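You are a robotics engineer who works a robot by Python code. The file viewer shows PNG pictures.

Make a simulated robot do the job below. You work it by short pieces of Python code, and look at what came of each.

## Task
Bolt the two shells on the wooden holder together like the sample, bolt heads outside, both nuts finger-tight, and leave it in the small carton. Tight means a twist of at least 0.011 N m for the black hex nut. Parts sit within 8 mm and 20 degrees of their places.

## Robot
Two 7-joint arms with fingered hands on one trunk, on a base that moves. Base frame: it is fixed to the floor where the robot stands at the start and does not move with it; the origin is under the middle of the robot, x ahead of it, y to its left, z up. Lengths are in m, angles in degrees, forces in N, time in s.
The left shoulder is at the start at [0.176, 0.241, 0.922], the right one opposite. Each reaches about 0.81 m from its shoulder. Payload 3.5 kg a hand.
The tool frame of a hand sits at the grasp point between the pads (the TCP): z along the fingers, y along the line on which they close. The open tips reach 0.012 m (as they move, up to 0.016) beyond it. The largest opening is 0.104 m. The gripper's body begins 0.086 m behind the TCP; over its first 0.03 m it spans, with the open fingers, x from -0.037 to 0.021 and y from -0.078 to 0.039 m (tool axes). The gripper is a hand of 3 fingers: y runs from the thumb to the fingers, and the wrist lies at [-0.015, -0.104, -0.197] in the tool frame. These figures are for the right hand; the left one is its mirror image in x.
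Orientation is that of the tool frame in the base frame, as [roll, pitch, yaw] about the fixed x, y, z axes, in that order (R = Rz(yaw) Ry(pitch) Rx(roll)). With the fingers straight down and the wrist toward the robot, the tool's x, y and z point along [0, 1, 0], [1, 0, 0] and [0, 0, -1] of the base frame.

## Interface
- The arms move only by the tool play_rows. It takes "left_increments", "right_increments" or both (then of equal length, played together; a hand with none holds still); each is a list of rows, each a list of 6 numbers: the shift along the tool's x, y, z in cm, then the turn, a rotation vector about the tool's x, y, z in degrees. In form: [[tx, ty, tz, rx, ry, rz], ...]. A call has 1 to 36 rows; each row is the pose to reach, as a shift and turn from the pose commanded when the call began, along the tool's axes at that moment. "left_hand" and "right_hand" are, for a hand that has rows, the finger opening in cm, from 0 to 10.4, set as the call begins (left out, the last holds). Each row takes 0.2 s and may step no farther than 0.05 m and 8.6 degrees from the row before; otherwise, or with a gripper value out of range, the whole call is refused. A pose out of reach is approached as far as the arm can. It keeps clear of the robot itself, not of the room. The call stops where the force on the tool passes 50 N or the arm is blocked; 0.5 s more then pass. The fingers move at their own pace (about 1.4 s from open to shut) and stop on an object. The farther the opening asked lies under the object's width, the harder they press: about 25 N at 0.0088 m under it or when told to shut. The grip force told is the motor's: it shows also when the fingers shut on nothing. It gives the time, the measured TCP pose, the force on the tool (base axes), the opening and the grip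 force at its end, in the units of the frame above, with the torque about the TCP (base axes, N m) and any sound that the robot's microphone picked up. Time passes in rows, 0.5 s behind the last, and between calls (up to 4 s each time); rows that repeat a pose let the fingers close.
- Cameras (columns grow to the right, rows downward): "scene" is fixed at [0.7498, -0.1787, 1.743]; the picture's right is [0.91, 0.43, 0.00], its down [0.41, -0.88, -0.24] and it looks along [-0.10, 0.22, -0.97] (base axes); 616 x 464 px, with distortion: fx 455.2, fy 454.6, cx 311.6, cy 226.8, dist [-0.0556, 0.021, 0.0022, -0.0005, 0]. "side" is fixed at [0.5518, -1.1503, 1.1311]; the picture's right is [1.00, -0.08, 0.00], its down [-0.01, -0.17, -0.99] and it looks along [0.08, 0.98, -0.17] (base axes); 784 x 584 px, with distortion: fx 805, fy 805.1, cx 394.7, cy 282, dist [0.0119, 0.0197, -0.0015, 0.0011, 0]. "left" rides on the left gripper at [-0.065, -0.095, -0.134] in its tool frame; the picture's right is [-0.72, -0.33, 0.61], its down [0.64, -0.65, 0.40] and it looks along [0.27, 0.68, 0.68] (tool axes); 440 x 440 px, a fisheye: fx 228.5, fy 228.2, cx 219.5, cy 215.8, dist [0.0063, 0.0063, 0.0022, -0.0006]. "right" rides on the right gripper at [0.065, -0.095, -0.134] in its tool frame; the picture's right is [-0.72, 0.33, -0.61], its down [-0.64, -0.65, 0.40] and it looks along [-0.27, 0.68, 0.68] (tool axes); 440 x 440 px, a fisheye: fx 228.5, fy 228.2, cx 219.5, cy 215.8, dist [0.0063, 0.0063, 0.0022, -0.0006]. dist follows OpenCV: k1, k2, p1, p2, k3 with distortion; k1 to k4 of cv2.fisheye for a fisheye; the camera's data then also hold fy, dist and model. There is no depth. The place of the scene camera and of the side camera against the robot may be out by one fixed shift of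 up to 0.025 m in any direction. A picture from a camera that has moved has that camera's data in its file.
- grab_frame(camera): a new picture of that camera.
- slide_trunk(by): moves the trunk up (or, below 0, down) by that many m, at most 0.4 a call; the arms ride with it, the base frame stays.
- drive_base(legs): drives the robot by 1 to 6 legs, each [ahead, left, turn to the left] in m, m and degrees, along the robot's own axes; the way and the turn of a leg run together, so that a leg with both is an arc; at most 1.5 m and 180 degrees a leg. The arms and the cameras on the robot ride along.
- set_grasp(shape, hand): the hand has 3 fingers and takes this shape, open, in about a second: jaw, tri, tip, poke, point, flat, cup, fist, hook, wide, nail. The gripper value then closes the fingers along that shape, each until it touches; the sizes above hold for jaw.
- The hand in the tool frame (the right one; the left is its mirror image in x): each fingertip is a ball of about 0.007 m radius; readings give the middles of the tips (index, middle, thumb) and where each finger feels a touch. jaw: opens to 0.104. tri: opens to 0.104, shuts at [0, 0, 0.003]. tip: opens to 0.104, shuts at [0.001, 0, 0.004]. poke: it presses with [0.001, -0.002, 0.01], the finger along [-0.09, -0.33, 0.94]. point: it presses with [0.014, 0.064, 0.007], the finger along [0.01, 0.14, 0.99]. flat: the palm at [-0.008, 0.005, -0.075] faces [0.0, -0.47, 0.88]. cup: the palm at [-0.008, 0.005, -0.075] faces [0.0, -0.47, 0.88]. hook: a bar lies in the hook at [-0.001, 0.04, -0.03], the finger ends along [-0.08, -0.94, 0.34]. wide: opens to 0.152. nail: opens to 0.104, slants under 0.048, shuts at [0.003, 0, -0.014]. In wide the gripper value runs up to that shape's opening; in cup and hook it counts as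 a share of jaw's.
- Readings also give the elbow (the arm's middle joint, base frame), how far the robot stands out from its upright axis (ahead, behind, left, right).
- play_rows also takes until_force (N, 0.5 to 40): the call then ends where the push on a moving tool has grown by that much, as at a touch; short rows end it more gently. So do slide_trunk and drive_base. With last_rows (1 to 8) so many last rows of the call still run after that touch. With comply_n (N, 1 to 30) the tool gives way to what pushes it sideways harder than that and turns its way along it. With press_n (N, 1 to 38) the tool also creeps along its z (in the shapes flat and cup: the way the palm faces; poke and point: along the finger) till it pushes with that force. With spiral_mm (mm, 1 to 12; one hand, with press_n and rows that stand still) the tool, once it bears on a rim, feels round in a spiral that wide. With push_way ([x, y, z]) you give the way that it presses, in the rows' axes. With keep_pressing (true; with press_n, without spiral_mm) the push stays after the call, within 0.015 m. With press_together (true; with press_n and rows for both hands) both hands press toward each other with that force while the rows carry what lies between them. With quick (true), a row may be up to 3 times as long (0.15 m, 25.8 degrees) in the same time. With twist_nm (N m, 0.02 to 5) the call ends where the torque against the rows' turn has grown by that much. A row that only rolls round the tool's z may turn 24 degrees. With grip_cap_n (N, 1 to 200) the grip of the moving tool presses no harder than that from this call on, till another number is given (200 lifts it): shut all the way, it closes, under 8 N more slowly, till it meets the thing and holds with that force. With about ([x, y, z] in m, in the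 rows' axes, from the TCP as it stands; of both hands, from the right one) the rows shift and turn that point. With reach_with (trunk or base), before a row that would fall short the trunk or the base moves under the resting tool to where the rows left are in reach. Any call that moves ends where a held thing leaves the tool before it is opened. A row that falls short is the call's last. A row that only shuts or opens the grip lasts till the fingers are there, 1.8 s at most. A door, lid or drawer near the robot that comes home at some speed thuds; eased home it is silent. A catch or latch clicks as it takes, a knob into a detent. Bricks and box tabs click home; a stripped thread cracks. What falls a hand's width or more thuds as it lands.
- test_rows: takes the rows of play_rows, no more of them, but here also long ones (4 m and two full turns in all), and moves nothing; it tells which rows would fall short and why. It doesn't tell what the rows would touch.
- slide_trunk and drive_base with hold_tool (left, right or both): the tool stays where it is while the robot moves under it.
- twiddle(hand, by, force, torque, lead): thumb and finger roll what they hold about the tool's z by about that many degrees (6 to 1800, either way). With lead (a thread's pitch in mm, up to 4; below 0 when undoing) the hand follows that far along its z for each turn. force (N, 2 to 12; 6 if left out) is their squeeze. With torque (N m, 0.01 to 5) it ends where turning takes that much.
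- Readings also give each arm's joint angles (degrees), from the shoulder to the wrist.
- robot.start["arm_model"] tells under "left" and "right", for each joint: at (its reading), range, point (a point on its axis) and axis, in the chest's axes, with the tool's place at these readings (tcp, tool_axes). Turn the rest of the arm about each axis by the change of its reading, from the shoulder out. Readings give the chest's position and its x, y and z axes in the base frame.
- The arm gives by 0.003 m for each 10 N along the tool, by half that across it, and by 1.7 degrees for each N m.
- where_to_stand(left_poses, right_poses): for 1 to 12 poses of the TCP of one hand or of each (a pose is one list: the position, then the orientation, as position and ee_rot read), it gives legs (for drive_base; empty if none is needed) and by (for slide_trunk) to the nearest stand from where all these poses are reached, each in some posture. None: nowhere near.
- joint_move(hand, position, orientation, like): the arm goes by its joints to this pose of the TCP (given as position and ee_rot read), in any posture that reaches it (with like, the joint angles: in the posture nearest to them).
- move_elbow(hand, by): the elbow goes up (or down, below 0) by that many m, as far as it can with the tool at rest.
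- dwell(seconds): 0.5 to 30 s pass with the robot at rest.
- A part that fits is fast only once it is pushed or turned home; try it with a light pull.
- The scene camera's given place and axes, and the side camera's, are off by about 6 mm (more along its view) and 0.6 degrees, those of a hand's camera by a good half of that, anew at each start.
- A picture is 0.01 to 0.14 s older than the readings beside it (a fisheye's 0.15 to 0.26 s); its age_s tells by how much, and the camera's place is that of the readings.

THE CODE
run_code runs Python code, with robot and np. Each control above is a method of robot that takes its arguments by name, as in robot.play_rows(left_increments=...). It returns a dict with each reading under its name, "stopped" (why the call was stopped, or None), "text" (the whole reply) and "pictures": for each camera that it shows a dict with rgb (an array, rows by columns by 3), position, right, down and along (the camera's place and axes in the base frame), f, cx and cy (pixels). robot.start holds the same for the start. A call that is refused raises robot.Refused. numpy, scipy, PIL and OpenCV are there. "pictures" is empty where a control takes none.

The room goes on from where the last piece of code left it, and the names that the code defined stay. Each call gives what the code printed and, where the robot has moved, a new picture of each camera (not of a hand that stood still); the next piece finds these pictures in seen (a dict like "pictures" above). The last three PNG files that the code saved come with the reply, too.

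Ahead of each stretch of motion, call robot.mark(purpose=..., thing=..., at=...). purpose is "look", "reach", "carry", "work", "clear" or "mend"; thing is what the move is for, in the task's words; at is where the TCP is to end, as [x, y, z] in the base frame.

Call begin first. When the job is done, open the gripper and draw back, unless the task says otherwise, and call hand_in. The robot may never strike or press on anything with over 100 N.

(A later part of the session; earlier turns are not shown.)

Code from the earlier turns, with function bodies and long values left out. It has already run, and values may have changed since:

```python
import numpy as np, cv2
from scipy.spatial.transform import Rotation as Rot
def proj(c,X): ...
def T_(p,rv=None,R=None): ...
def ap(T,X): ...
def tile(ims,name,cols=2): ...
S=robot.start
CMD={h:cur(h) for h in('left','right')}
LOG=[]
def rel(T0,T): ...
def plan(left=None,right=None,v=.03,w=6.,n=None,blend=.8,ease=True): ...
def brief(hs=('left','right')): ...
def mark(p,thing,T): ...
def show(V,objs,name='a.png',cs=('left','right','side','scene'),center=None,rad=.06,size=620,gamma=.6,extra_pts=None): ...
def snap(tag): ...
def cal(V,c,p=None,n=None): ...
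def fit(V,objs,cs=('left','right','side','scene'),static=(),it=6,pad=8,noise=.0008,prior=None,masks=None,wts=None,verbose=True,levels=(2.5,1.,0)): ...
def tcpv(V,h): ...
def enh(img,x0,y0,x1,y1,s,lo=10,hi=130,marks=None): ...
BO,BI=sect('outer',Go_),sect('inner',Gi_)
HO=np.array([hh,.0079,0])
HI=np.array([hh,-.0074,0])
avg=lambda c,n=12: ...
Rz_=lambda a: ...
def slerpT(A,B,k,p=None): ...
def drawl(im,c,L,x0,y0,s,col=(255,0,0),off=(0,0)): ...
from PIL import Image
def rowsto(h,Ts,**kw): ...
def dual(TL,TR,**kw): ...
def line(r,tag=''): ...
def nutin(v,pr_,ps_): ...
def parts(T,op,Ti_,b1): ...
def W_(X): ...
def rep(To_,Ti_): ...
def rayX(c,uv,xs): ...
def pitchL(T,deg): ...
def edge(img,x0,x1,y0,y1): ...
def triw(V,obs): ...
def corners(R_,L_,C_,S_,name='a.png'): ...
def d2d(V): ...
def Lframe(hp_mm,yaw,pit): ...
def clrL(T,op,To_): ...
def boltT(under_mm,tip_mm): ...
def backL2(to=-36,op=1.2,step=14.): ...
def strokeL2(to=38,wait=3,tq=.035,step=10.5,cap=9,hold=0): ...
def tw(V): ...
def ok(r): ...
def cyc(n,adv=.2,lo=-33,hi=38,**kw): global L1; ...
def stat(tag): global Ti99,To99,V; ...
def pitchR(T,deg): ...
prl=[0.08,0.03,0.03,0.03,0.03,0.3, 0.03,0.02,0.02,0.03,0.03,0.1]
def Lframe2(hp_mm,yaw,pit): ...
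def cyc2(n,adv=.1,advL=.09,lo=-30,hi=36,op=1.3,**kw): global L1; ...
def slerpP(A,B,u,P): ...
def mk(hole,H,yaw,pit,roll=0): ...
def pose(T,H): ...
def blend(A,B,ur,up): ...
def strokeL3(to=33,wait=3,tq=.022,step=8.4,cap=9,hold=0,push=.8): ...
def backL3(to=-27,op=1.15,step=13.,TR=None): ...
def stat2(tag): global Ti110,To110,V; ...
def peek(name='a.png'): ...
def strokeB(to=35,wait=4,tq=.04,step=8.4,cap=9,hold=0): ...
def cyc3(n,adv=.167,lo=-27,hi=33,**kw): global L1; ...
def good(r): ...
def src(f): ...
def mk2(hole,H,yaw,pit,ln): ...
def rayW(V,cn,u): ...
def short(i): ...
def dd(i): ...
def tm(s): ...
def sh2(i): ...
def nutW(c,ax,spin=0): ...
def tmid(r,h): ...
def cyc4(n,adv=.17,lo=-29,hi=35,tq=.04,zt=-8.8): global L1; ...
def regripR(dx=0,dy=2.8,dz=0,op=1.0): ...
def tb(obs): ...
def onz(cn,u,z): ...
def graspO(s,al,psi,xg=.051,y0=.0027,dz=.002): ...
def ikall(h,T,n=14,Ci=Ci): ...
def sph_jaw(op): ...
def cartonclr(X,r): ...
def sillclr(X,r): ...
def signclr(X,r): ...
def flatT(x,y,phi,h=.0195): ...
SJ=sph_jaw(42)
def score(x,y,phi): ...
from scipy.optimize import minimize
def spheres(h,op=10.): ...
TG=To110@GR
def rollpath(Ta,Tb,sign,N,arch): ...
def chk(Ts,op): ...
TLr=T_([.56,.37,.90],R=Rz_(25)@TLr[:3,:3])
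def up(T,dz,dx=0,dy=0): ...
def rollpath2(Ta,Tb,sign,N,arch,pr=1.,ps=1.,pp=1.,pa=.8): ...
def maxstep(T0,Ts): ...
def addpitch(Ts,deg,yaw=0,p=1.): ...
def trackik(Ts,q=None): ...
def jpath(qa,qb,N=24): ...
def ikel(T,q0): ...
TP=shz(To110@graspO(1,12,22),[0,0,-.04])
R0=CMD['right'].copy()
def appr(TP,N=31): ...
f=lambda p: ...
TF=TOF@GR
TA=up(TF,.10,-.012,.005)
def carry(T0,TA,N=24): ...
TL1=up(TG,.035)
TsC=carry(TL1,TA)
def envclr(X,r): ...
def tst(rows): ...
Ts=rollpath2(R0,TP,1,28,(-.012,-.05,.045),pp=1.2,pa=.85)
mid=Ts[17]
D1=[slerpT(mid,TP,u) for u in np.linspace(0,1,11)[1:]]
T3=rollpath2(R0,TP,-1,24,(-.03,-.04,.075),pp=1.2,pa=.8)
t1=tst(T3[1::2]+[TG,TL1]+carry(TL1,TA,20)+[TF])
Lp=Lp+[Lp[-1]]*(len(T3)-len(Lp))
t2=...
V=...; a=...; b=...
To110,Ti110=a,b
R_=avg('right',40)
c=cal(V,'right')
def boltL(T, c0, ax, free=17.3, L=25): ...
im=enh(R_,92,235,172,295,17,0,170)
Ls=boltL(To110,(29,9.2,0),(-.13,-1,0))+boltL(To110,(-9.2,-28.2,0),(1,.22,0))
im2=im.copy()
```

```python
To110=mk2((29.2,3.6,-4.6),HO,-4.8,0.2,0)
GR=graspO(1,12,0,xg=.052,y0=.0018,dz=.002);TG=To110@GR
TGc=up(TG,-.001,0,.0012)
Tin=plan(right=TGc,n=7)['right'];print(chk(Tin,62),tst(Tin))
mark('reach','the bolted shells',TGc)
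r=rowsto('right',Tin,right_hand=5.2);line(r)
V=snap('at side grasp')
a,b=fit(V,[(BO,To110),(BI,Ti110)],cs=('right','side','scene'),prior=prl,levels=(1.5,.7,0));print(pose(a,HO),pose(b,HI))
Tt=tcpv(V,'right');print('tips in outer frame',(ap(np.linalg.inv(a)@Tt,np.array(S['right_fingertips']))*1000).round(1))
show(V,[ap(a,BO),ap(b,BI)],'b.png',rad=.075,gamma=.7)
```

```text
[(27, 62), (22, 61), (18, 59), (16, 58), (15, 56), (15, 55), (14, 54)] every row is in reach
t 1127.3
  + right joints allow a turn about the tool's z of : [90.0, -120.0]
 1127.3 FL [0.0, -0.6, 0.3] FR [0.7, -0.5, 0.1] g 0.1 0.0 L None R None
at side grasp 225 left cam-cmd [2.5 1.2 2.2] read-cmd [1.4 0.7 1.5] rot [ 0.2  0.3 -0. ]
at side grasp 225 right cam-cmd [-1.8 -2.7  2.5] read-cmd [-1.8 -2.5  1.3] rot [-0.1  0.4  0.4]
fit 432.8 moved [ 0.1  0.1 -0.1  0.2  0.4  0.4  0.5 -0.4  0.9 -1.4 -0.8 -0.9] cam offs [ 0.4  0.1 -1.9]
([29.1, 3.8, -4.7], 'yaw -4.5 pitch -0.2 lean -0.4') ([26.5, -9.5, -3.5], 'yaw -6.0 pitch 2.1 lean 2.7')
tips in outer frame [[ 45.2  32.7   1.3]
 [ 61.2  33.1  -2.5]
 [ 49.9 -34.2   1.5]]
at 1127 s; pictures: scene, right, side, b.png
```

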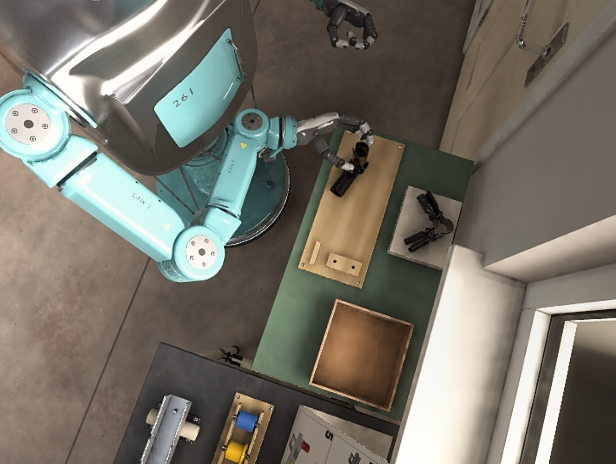

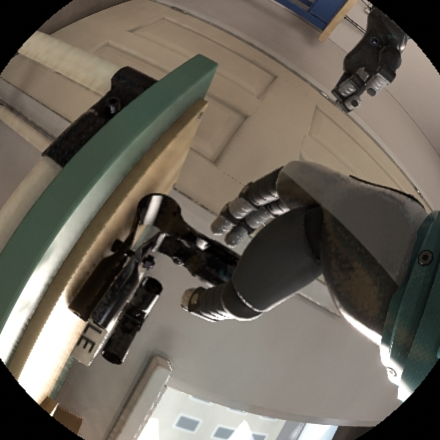

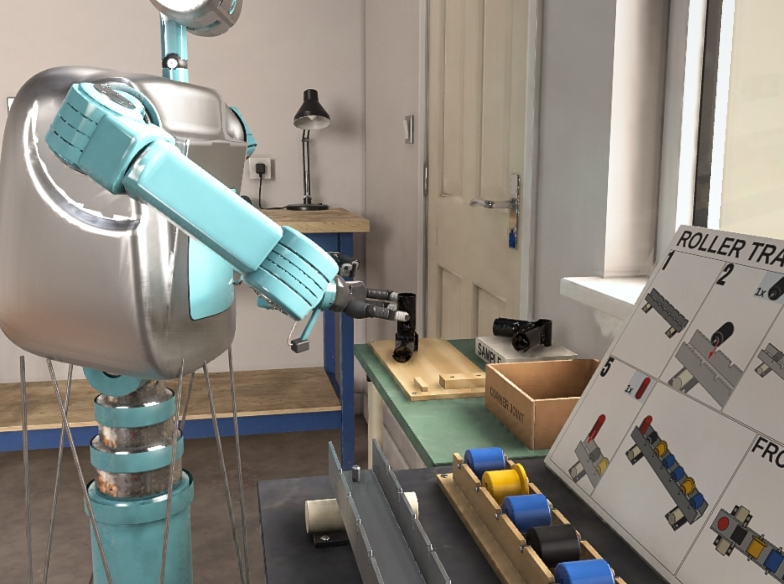

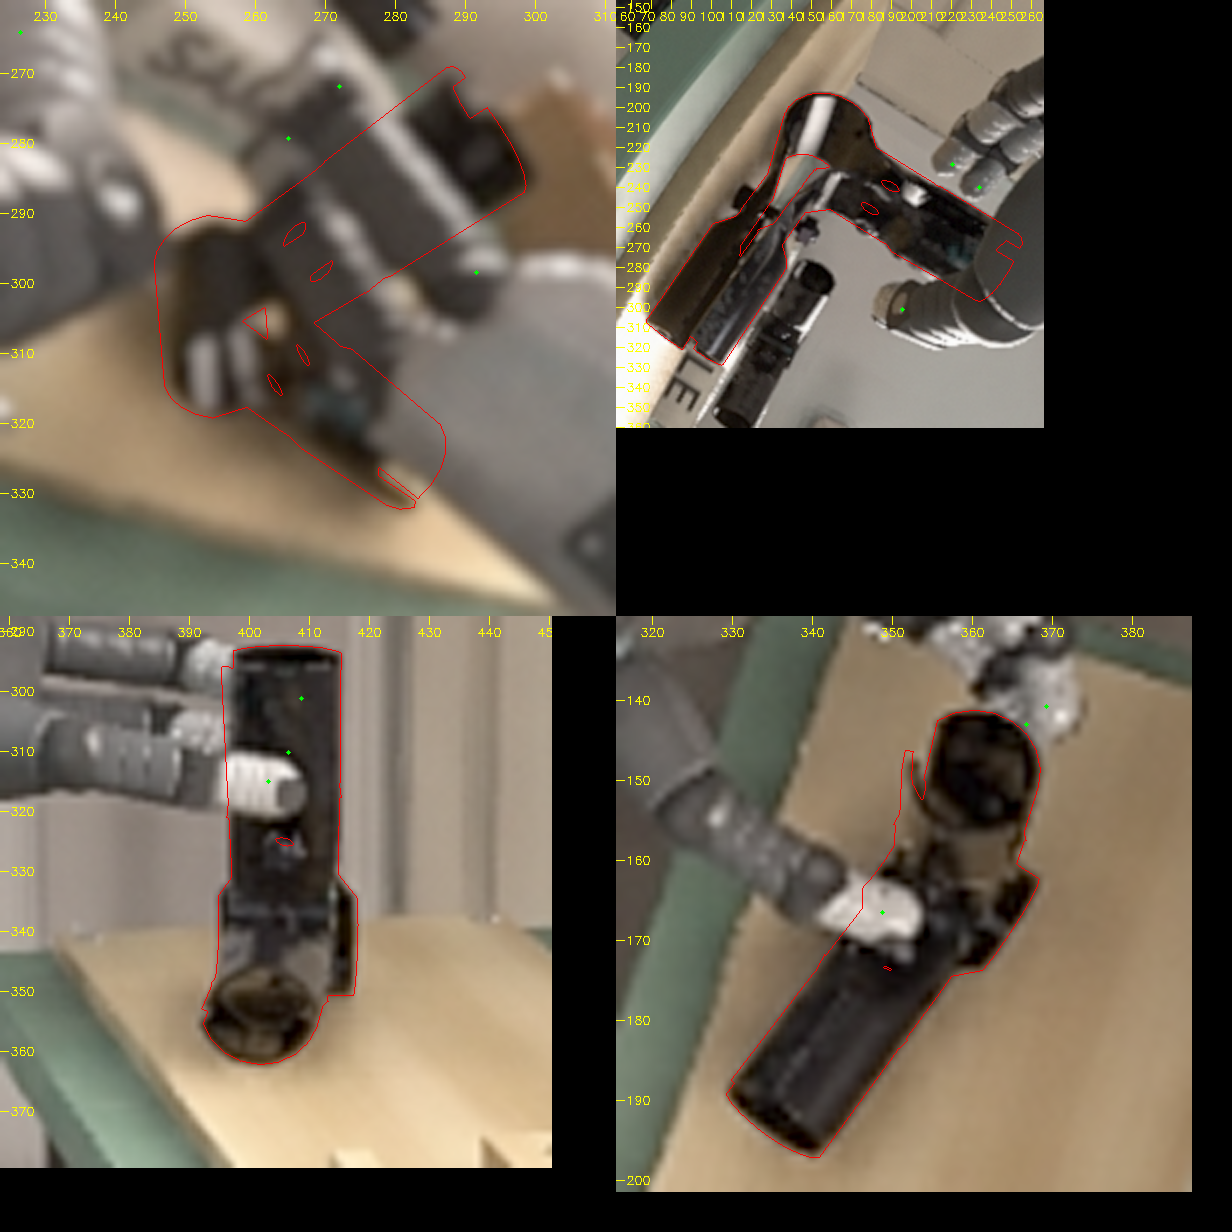

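```python
T=up(CMD['right'],.0005,.0035,.0022)
mark('reach','the bolted shells',T)
r=rowsto('right',[slerpT(CMD['right'],T,u) for u in(.5,1,1,1,1,1,1)],right_hand=0,grip_cap_n=14);line(r);print(S['right_opening'],S['right_fingertips'])
V=snap('side grasp')
a,b=fit(V,[(BO,a),(BI,Ti110)],cs=('right','side','scene'),prior=prl,levels=(1.5,.7,0));print(pose(a,HO),pose(b,HI))
D=np.linalg.inv(a)@b;print('inner in outer',(D[:3,3]*1000).round(1),np.degrees(Rot.from_matrix(D[:3,:3]).as_rotvec()).round(1))
Tt=tcpv(V,'right');print('tips in outer frame',(ap(np.linalg.inv(a)@Tt,np.array(S['right_fingertips']))*1000).round(1))
show(V,[ap(a,BO),ap(b,BI)],'b.png',cs=('right','side','scene'),rad=.075,gamma=.7)
```

```text
t 1129.2
  + left_mean force : [-0.09, 0.09, -0.19]
  + right_mean force : [-0.01, -0.3, -0.09]
  + right_touch : [[0.0056, 0.0122, 0.0021], [-0.0104, 0.0107, 0.0018], [0.0009, -0.0141, 0.0008]]
  + right joints allow a turn about the tool's z of : [90.0, -120.0]
 1129.2 FL [-0.09, 0.09, -0.19] FR [-0.01, -0.3, -0.09] g 0.1 13.6 L None R [[6, 12, 2], [-10, 11, 2], [1, -14, 1]]
0.0215 [[0.0056, 0.0163, 0.004], [-0.0112, 0.0161, 0.0027], [0.0001, -0.0192, 0.0029]]
side grasp 226 left cam-cmd [2.5 1.2 2.1] read-cmd [1.5 0.6 1.4] rot [ 0.2  0.3 -0. ]
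side grasp 226 right cam-cmd [ 0.3 -0.9  1.1] read-cmd [ 0.3 -2.7  1.2] rot [-0.1  0.3  0.4]
fit 577.5 moved [-0.2  0.4  1.6 -0.5 -0.9 -0.2  3.2  1.8  3.  -0.5 -3.5  3. ] cam offs [ 0.2 -0.4 -1.3]
([28.9, 4.3, -3.1], 'yaw -5.1 pitch -0.1 lean 0.6') ([27.9, -6.7, -1.0], 'yaw -5.2 pitch -2.6 lean 5.4')
inner in outer [-1.1  3.1 -1.4] [ 0.  -5.   2.1]
tips in outer frame [[ 44.9  20.3  -5.7]
 [ 61.5  19.9  -8.2]
 [ 50.1 -15.3  -6.1]]
at 1130 s; pictures: scene, right, side, b.png
```

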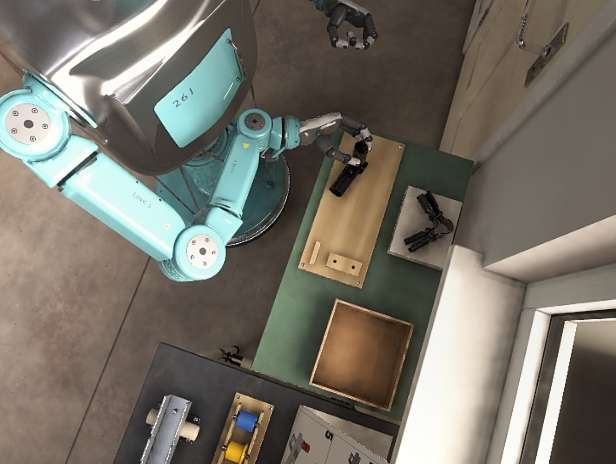

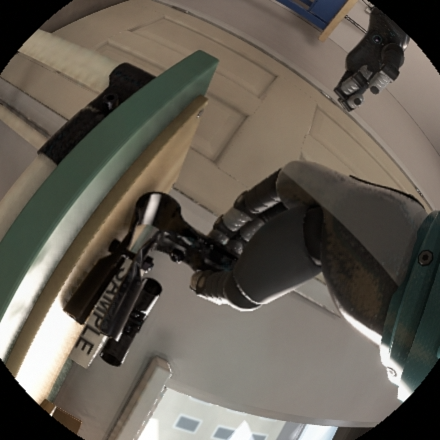

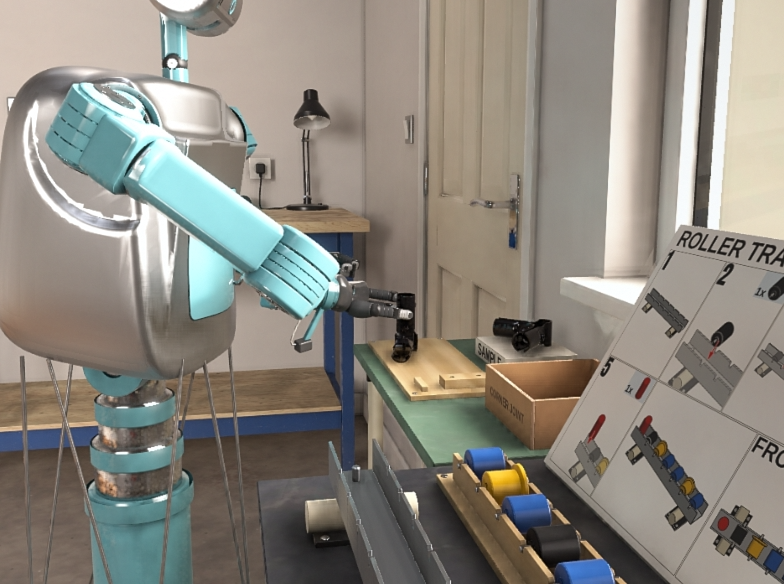

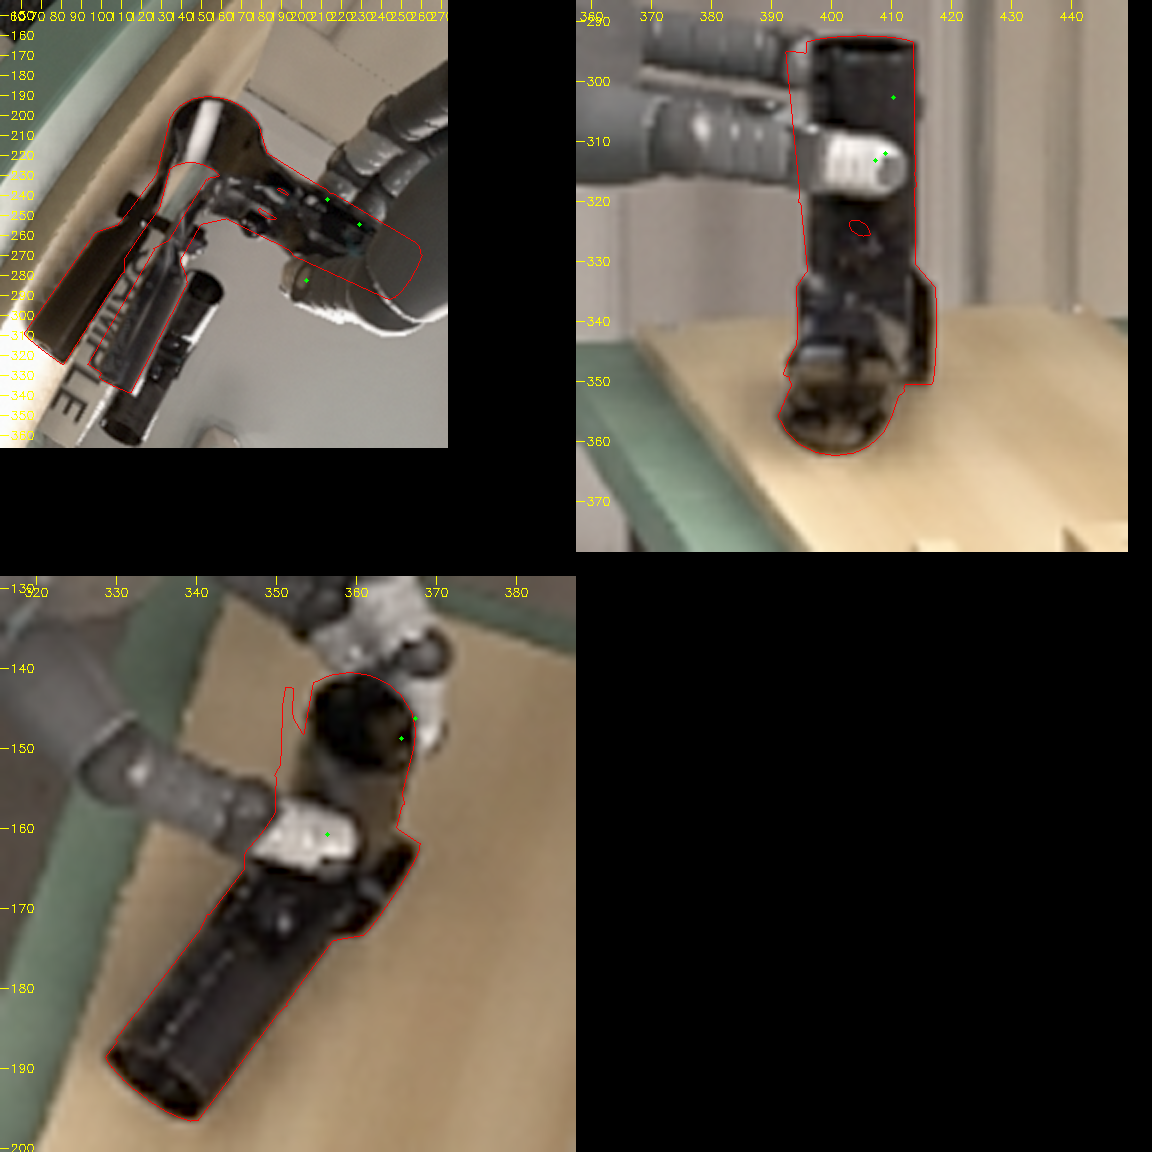

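```python
To120,Ti120=a,b;GO=np.linalg.inv(tcpv(V,'right'))@To120;GI=np.linalg.inv(tcpv(V,'right'))@Ti120
T0=CMD['right'].copy();TL1=up(T0,.035)
mark('carry','the bolted shells',TF)
r=rowsto('right',[up(T0,z) for z in(.004,.012,.022,.031,.035)]);line(r);print(S['right_opening'])
V=snap('lifted asm');Tt=tcpv(V,'right')
a,b=fit(V,[(BO,Tt@GO),(BI,Tt@GI)],cs=('right','side','scene'),prior=[.03]*12,levels=(2.5,1.5,.7,0));print(pose(a,HO),pose(b,HI))
D=np.linalg.inv(a)@b;print('inner in outer',(D[:3,3]*1000).round(1),np.degrees(Rot.from_matrix(D[:3,:3]).as_rotvec()).round(1))
print('slip',np.round(rel(GO,np.linalg.inv(Tt)@a),1))
show(V,[ap(a,BO),ap(b,BI)],'b.png',cs=('right','side','scene'),rad=.075,gamma=.7)
```

```text
t 1131.4
  + right_touch : [[0.0057, 0.0113, 0.003], [-0.0116, 0.0095, 0.0016], [0.0016, -0.0139, 0.0006]]
  + right joints allow a turn about the tool's z of : [100.0, -110.0]
 1131.4 FL [0.0, -0.3, -0.1] FR [-0.5, -0.6, -2.7] g 0.0 13.3 L None R [[6, 11, 3], [-12, 10, 2], [2, -14, 1]]
0.0202
lifted asm 227 left cam-cmd [2.6 1.2 1.9] read-cmd [1.5 0.8 1.3] rot [ 0.2  0.3 -0. ]
lifted asm 227 right cam-cmd [-0.8 -0.8 -0.1] read-cmd [ 0.  -1.7 -0.1] rot [-0.1  0.3  0.5]
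fit 547.2 moved [-1.9  3.  -0.7 -1.1 -0.5 -4.1 -4.8 -1.9  1.   4.4 -1.5 -0.8] cam offs [ 0.4  0.1 -0.3]
([63.7, 6.2, -2.8], 'yaw -6.3 pitch 4.6 lean 1.6') ([58.3, -8.4, 2.6], 'yaw -0.1 pitch -1.7 lean 7.1')
inner in outer [-4.5 -3.1  1.6] [ 6.7 -5.8  6. ]
slip [-0.1  0.4 -0.1 -1.3 -0.6 -4.7]
at 1132 s; pictures: scene, right, side, b.png
```

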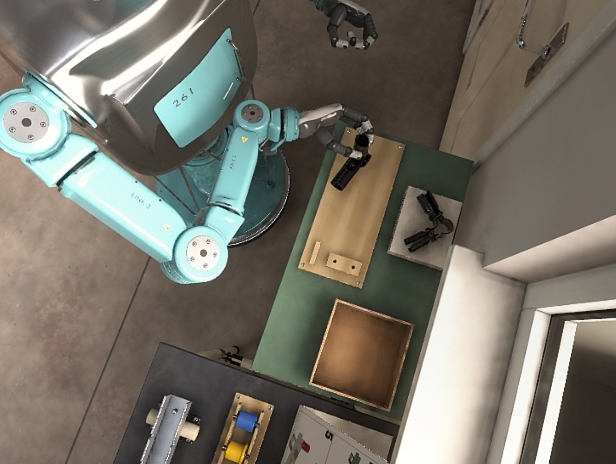

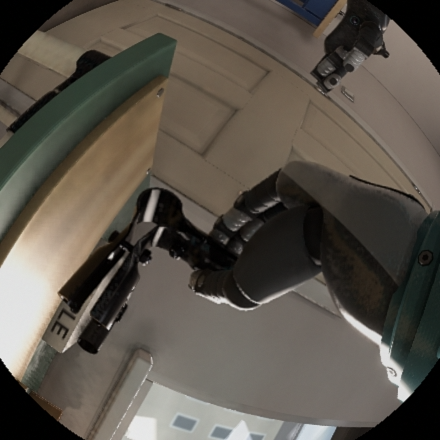

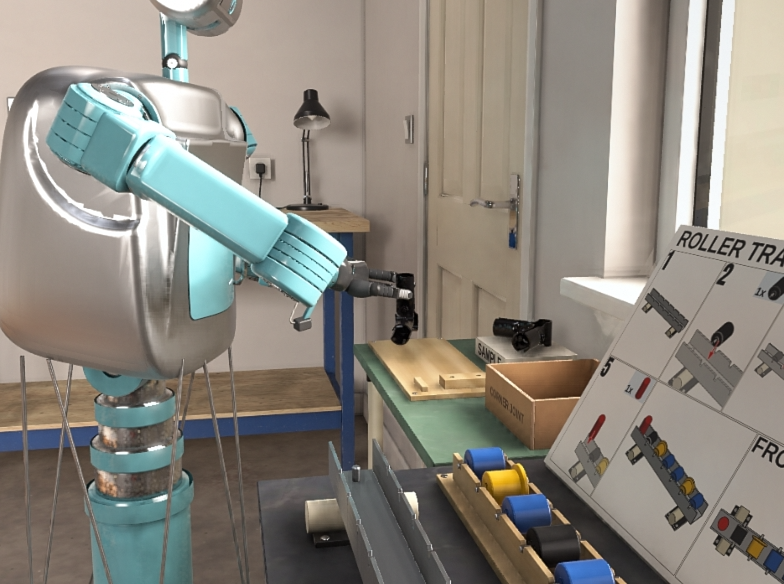

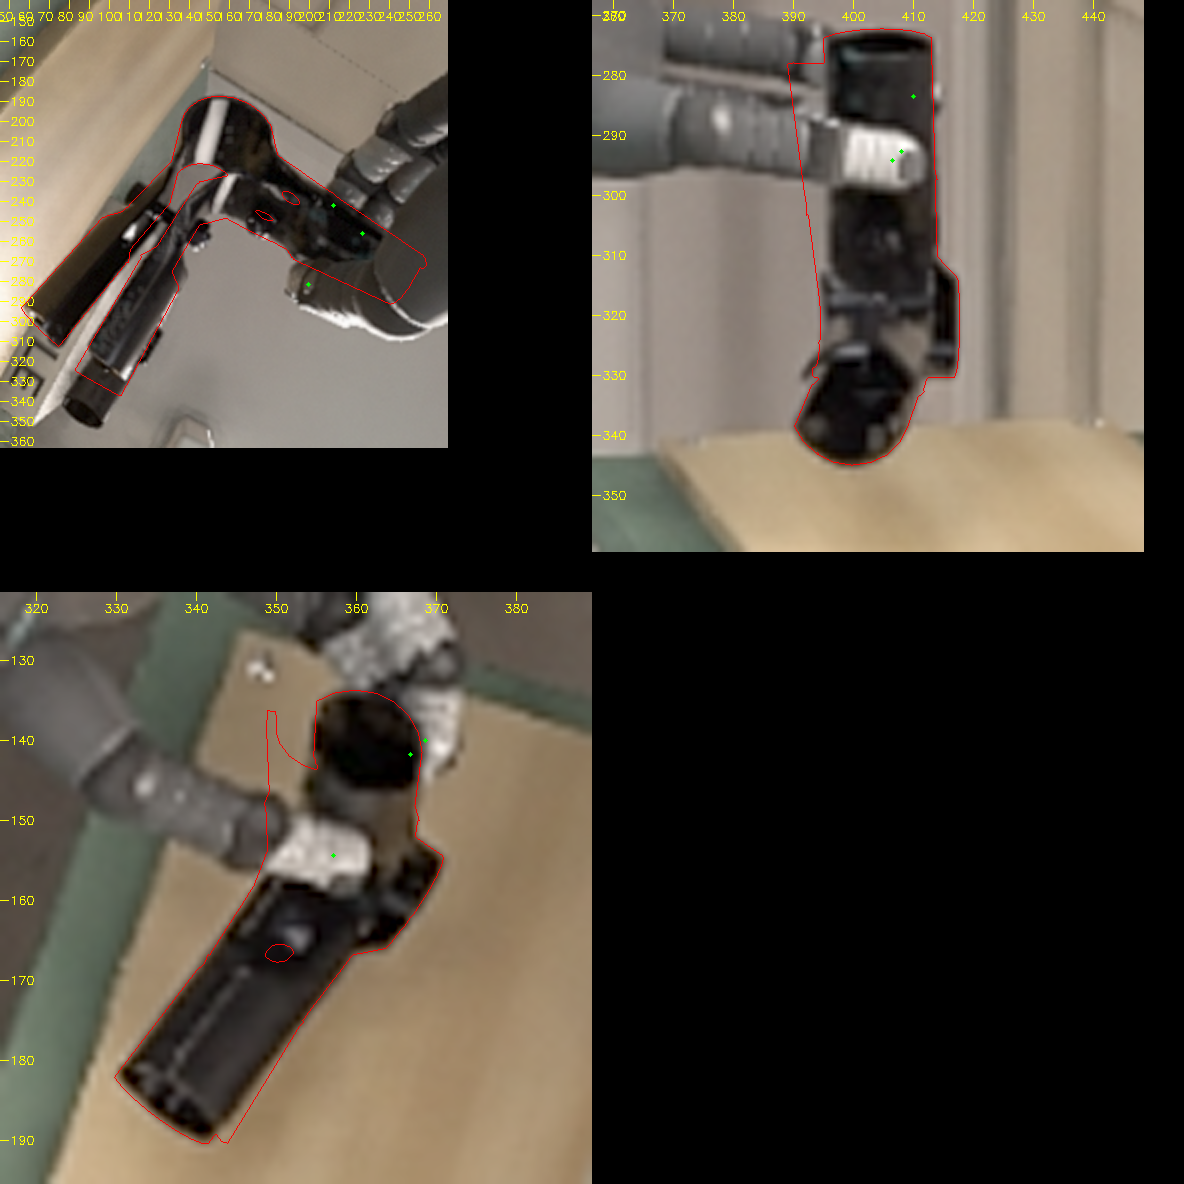

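```python
GO=np.linalg.inv(Tt)@a;GR=np.linalg.inv(GO)
Dio=T_([-.001,.001,0],R=Rz_(6));GI=GO@Dio
PA=np.unique(np.r_[BO.reshape(-1,3),ap(Dio,BI.reshape(-1,3))].round(4),axis=0);SJO=ap(GR,SJ[:,:3])
for phi in(-104,-101,-98,-95,-92):
    f=lambda p:-(score(p[0],p[1],phi)*[1,1,.6,.6]).min();c0=np.array([.859,-.144])
    s=minimize(f,c0,method='Nelder-Mead',options=dict(xatol=1e-4,fatol=.05,initial_simplex=[c0,c0+[.01,0],c0+[0,.01]]));print(phi,s.x.round(4),score(*s.x,phi).round(1))
    if phi==-98:TOF=flatT(*s.x,phi)
TF=TOF@GR;TA=up(TF,.088,-.004,.002)
TsC=carry(CMD['right'],TA,24);Gi=GO
print([min(envclr(ap(T@Gi,PA),np.zeros(len(PA)))) for T in TsC],[min(envclr(ap(T,SJ[:,:3]),SJ[:,3])) for T in TsC],maxstep(CMD['right'],TsC))
t1=tst(TsC+[TF]);print(t1,TF[:3,3])
if 'every row' in t1:
    mark('carry','the bolted shells',TF)
    r=rowsto('right',TsC,right_hand=0,grip_cap_n=20);line(r);print(S['right_opening'],S['right_joint angles'])
    V=snap('over carton');Tt=tcpv(V,'right')
    show(V,[ap(Tt@GO,BO),ap(Tt@GI,BI)],'b.png',cs=('right','side','scene'),rad=.09,gamma=.7)
```

```text
-104 [ 0.8624 -0.1483] [12.3 12.3 43.7 50. ]
-101 [ 0.8604 -0.1471] [14.6 14.6 42.3 49.2]
-98 [ 0.8584 -0.1458] [13.9 13.9 40.9 48.8]
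-95 [ 0.8566 -0.1442] [12.5 12.5 39.2 48.2]
-92 [ 0.854  -0.1368] [11.3 11.3 37.6 53.2]
[29, 28, 28, 28, 29, 30, 32, 34, 36, 24, 27, 30, 33, 37, 40, 45, 35, 29, 28, 28, 28, 32, 36, 39] [91, 94, 97, 93, 90, 86, 83, 79, 75, 70, 67, 68, 72, 61, 53, 49, 47, 46, 46, 48, 52, 45, 38, 34] (np.float64(2.1), np.float64(5.3))
every row is in reach [ 0.85545282 -0.19760315  0.79992872]
t 1138.5
  + right joints allow a turn about the tool's z of : [80.0, -40.0]
 1138.5 FL [-0.3, 1.3, 0.0] FR [-0.4, 0.0, 0.0] g 0.0 20.2 L None R None
0.0001 [79.1, 35.5, -65.8, 66.4, 68.1, -53.1, 23.8]
over carton 228 left cam-cmd [2.5 1.2 2.1] read-cmd [1.4 0.7 1.4] rot [ 0.2  0.3 -0. ]
over carton 228 right cam-cmd [ 0.1 -2.2  0.2] read-cmd [-0.7 -2.  -0.7] rot [0.2 0.2 0.2]
at 1139 s; pictures: scene, right, side, b.png
```

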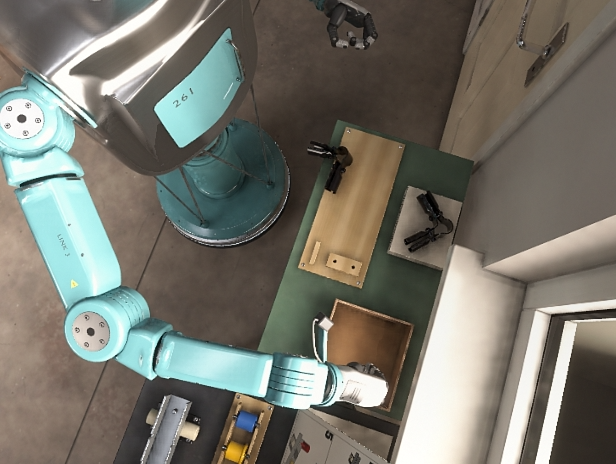

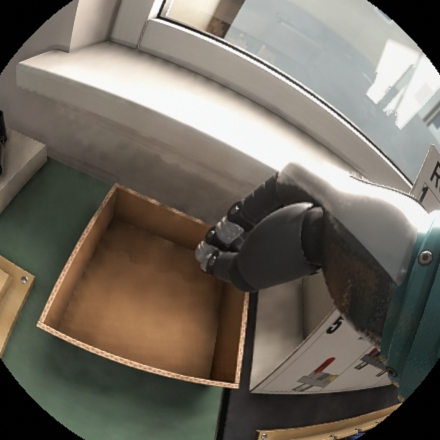

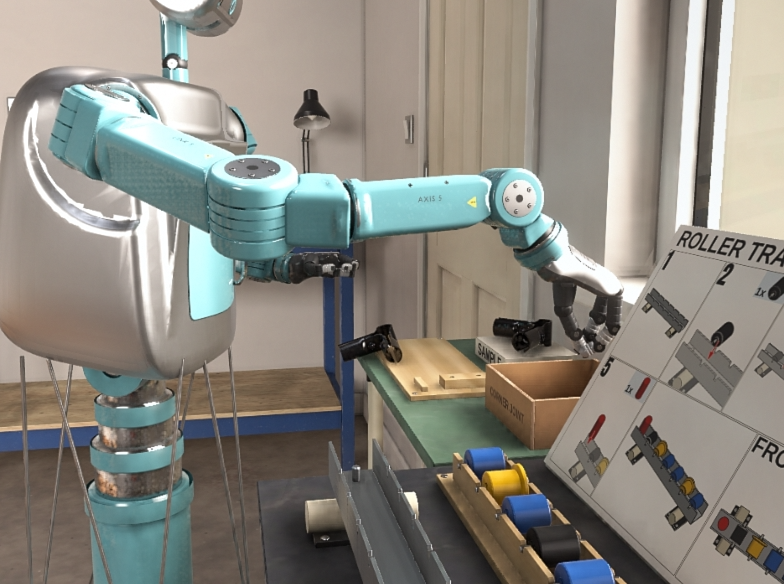

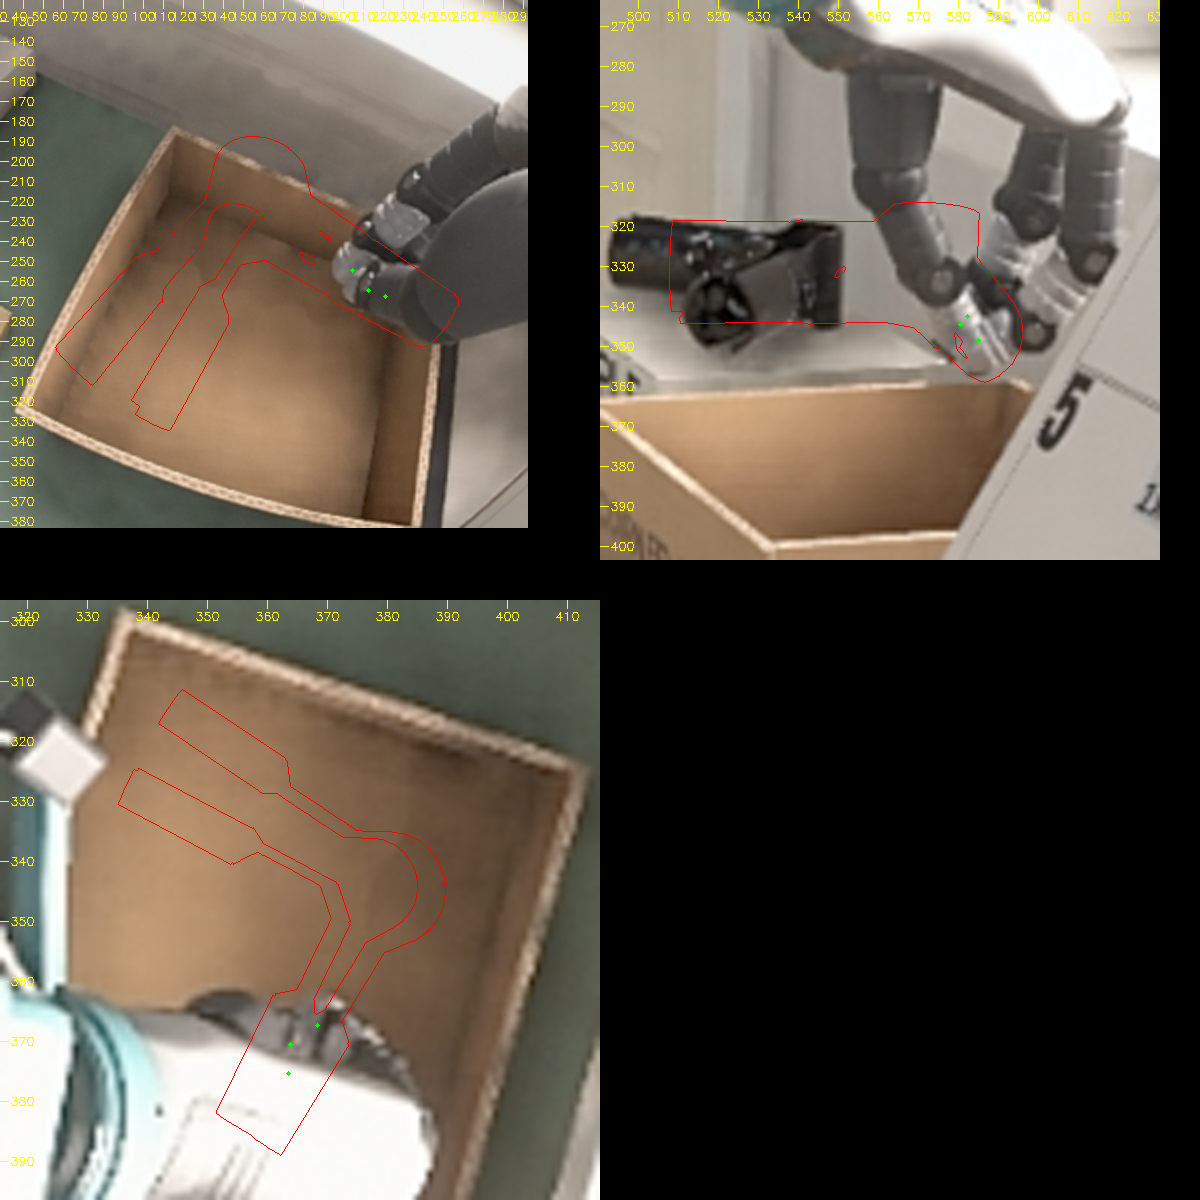

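```python
print(LOG[-1])
sc=avg('scene',16);sd=avg('side',16);L_=avg('left',16)
tile([enh(sc,298,128,368,203,10,0,220),enh(sd,332,305,422,380,9,0,220),enh(L_,225,255,325,355,7,0,220)],'a.png',2)
```

```text
t: 1138.5
left_position: [0.5614, 0.3707, 0.9014]
left_ee_rot: [-176.5, 87.9, 113.7]
left_ft_force: [-0.3, 1.3, 0.0]
left_ft_torque: [-0.03, 0.03, -0.02]
left_opening: 0.0134
left_grip_force: 0.0
left_shape: nail
left_fingertips: [[-0.0028, 0.0142, -0.0141], [0.0075, -0.0041, -0.0469], [-0.0032, -0.0142, -0.0154]]
left_joint angles: [-50.9, 13.3, 28.1, 130.6, 139.2, -34.5, -23.5]
left_elbow: [0.1302, 0.5037, 0.9851]
right_position: [0.8508, -0.1976, 0.8872]
right_ee_rot: [178.5, -13.6, 86.3]
right_ft_force: [-0.4, 0.0, 0.0]
right_ft_torque: [0.03, 0.04, 0.0]
right_opening: 0.0001
right_grip_force: 20.2
right_shape: jaw
right_fingertips: [[0.0067, 0.0021, 0.0029], [-0.0102, 0.0016, 0.0024], [-0.0019, -0.0022, 0.0009]]
right_joint angles: [79.1, 35.5, -65.8, 66.4, 68.1, -53.1, 23.8]
right_elbow: [0.4622, -0.2978, 1.0655]
right joints allow a turn about the tool's z of: [80.0, -40.0]
trunk travel left (down, up): [-0.245, 0.509]
robot x, y, heading: [0.2153, 0.16, -11.8]
stands out: [0.738, 0.24, 0.447, 0.467]
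chest position: [0.2814, 0.1445, 1.1509]
chest axes: [[0.9634, -0.2027, -0.1754], [0.2059, 0.9786, 0.0], [0.1716, -0.0361, 0.9845]]
at 1139 s; pictures: a.png
```

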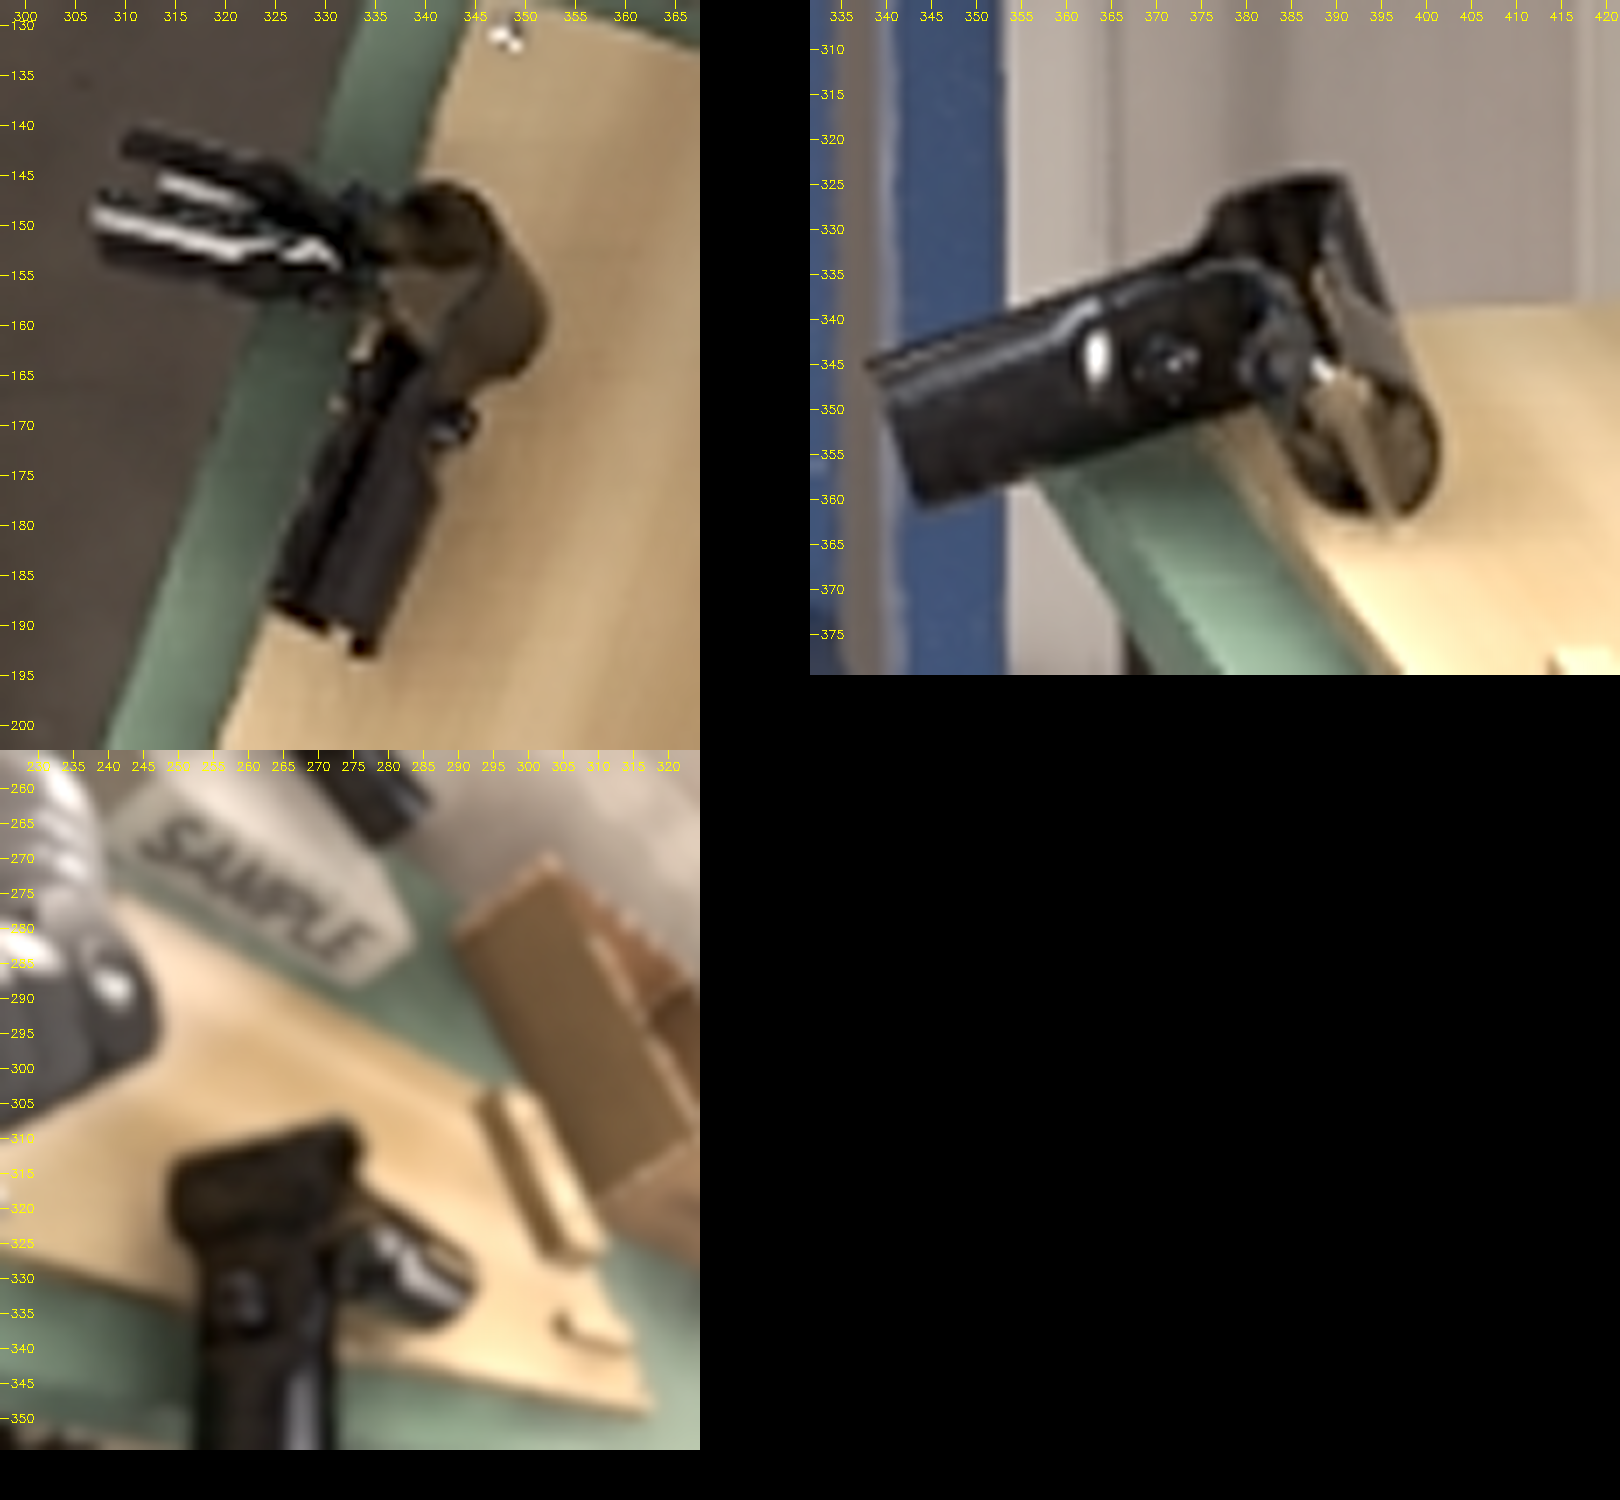

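```python
V=snap('fallen')
print('collar top',tb([('scene',(342,150)),('side',(384,327))]))
th=np.radians(18);xo=Rz_(8)@np.array([-np.cos(th),0,-np.sin(th)]);yo=Rz_(8)@np.array([0,1.,0]);R=np.c_[xo,yo,np.cross(xo,yo)]
T0=T_([.64,.19,.809],R=R)
a,b=fit(V,[(BO,T0),(BI,T0@T_([-.002,.002,0],[0,0,0]))],cs=('left','side','scene'),prior=[.005]*6+[.005]*6,levels=(3.5,2.5,1.5,.7,0))
D=np.linalg.inv(a)@b;print('inner in outer',(D[:3,3]*1000).round(1),np.degrees(Rot.from_matrix(D[:3,:3]).as_rotvec()).round(1));print(a.round(4))
show(V,[ap(a,BO),ap(b,BI)],'b.png',cs=('left','side','scene'),rad=.075,gamma=.7)
# plan view of the model
im=np.full((700,700,3),255,np.uint8)
for B,col in((BO,(200,0,0)),(BI,(0,0,200))):
    for bx in B:
        h=cv2.convexHull((np.c_[bx[:,0]*6000+150,150-bx[:,1]*6000]).astype(np.int32));cv2.polylines(im,[h],True,col,1)
for v in range(-20,90,10):cv2.putText(im,str(v),(int(v*6+145),12),0,.35,(0,0,0));cv2.putText(im,str(-v),(2,int(v*6+153)),0,.35,(0,0,0))
Image.fromarray(im).save('c.png')
```

```text
fallen 229 left cam-cmd [2.5 1.2 2.1] read-cmd [1.4 0.7 1.4] rot [ 0.2  0.3 -0. ]
fallen 229 right cam-cmd [ 0.1 -2.2  0.2] read-cmd [-0.7 -2.  -0.7] rot [0.2 0.2 0.2]
collar top (array([0.6316, 0.1917, 0.8282]), array([ 0.8,  0.5, -0.9, -0.2]))
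fit 574.2 moved [ 6.5 -1.9 -1.2 -3.6  0.6  6.1  9.5 -5.3  8.7 20.2 24.1  0.1] cam offs [ 0.5  0.4 -0.1]
inner in outer [ 6.2 -6.9 29.6] [28.9 25.5 -5.6]
[[-0.9567 -0.0438  0.2877  0.6351]
 [-0.0113  0.9935  0.1135  0.1858]
 [-0.2908  0.1054 -0.951   0.8091]
 [ 0.      0.      0.      1.    ]]
at 1139 s; pictures: b.png, c.png
```

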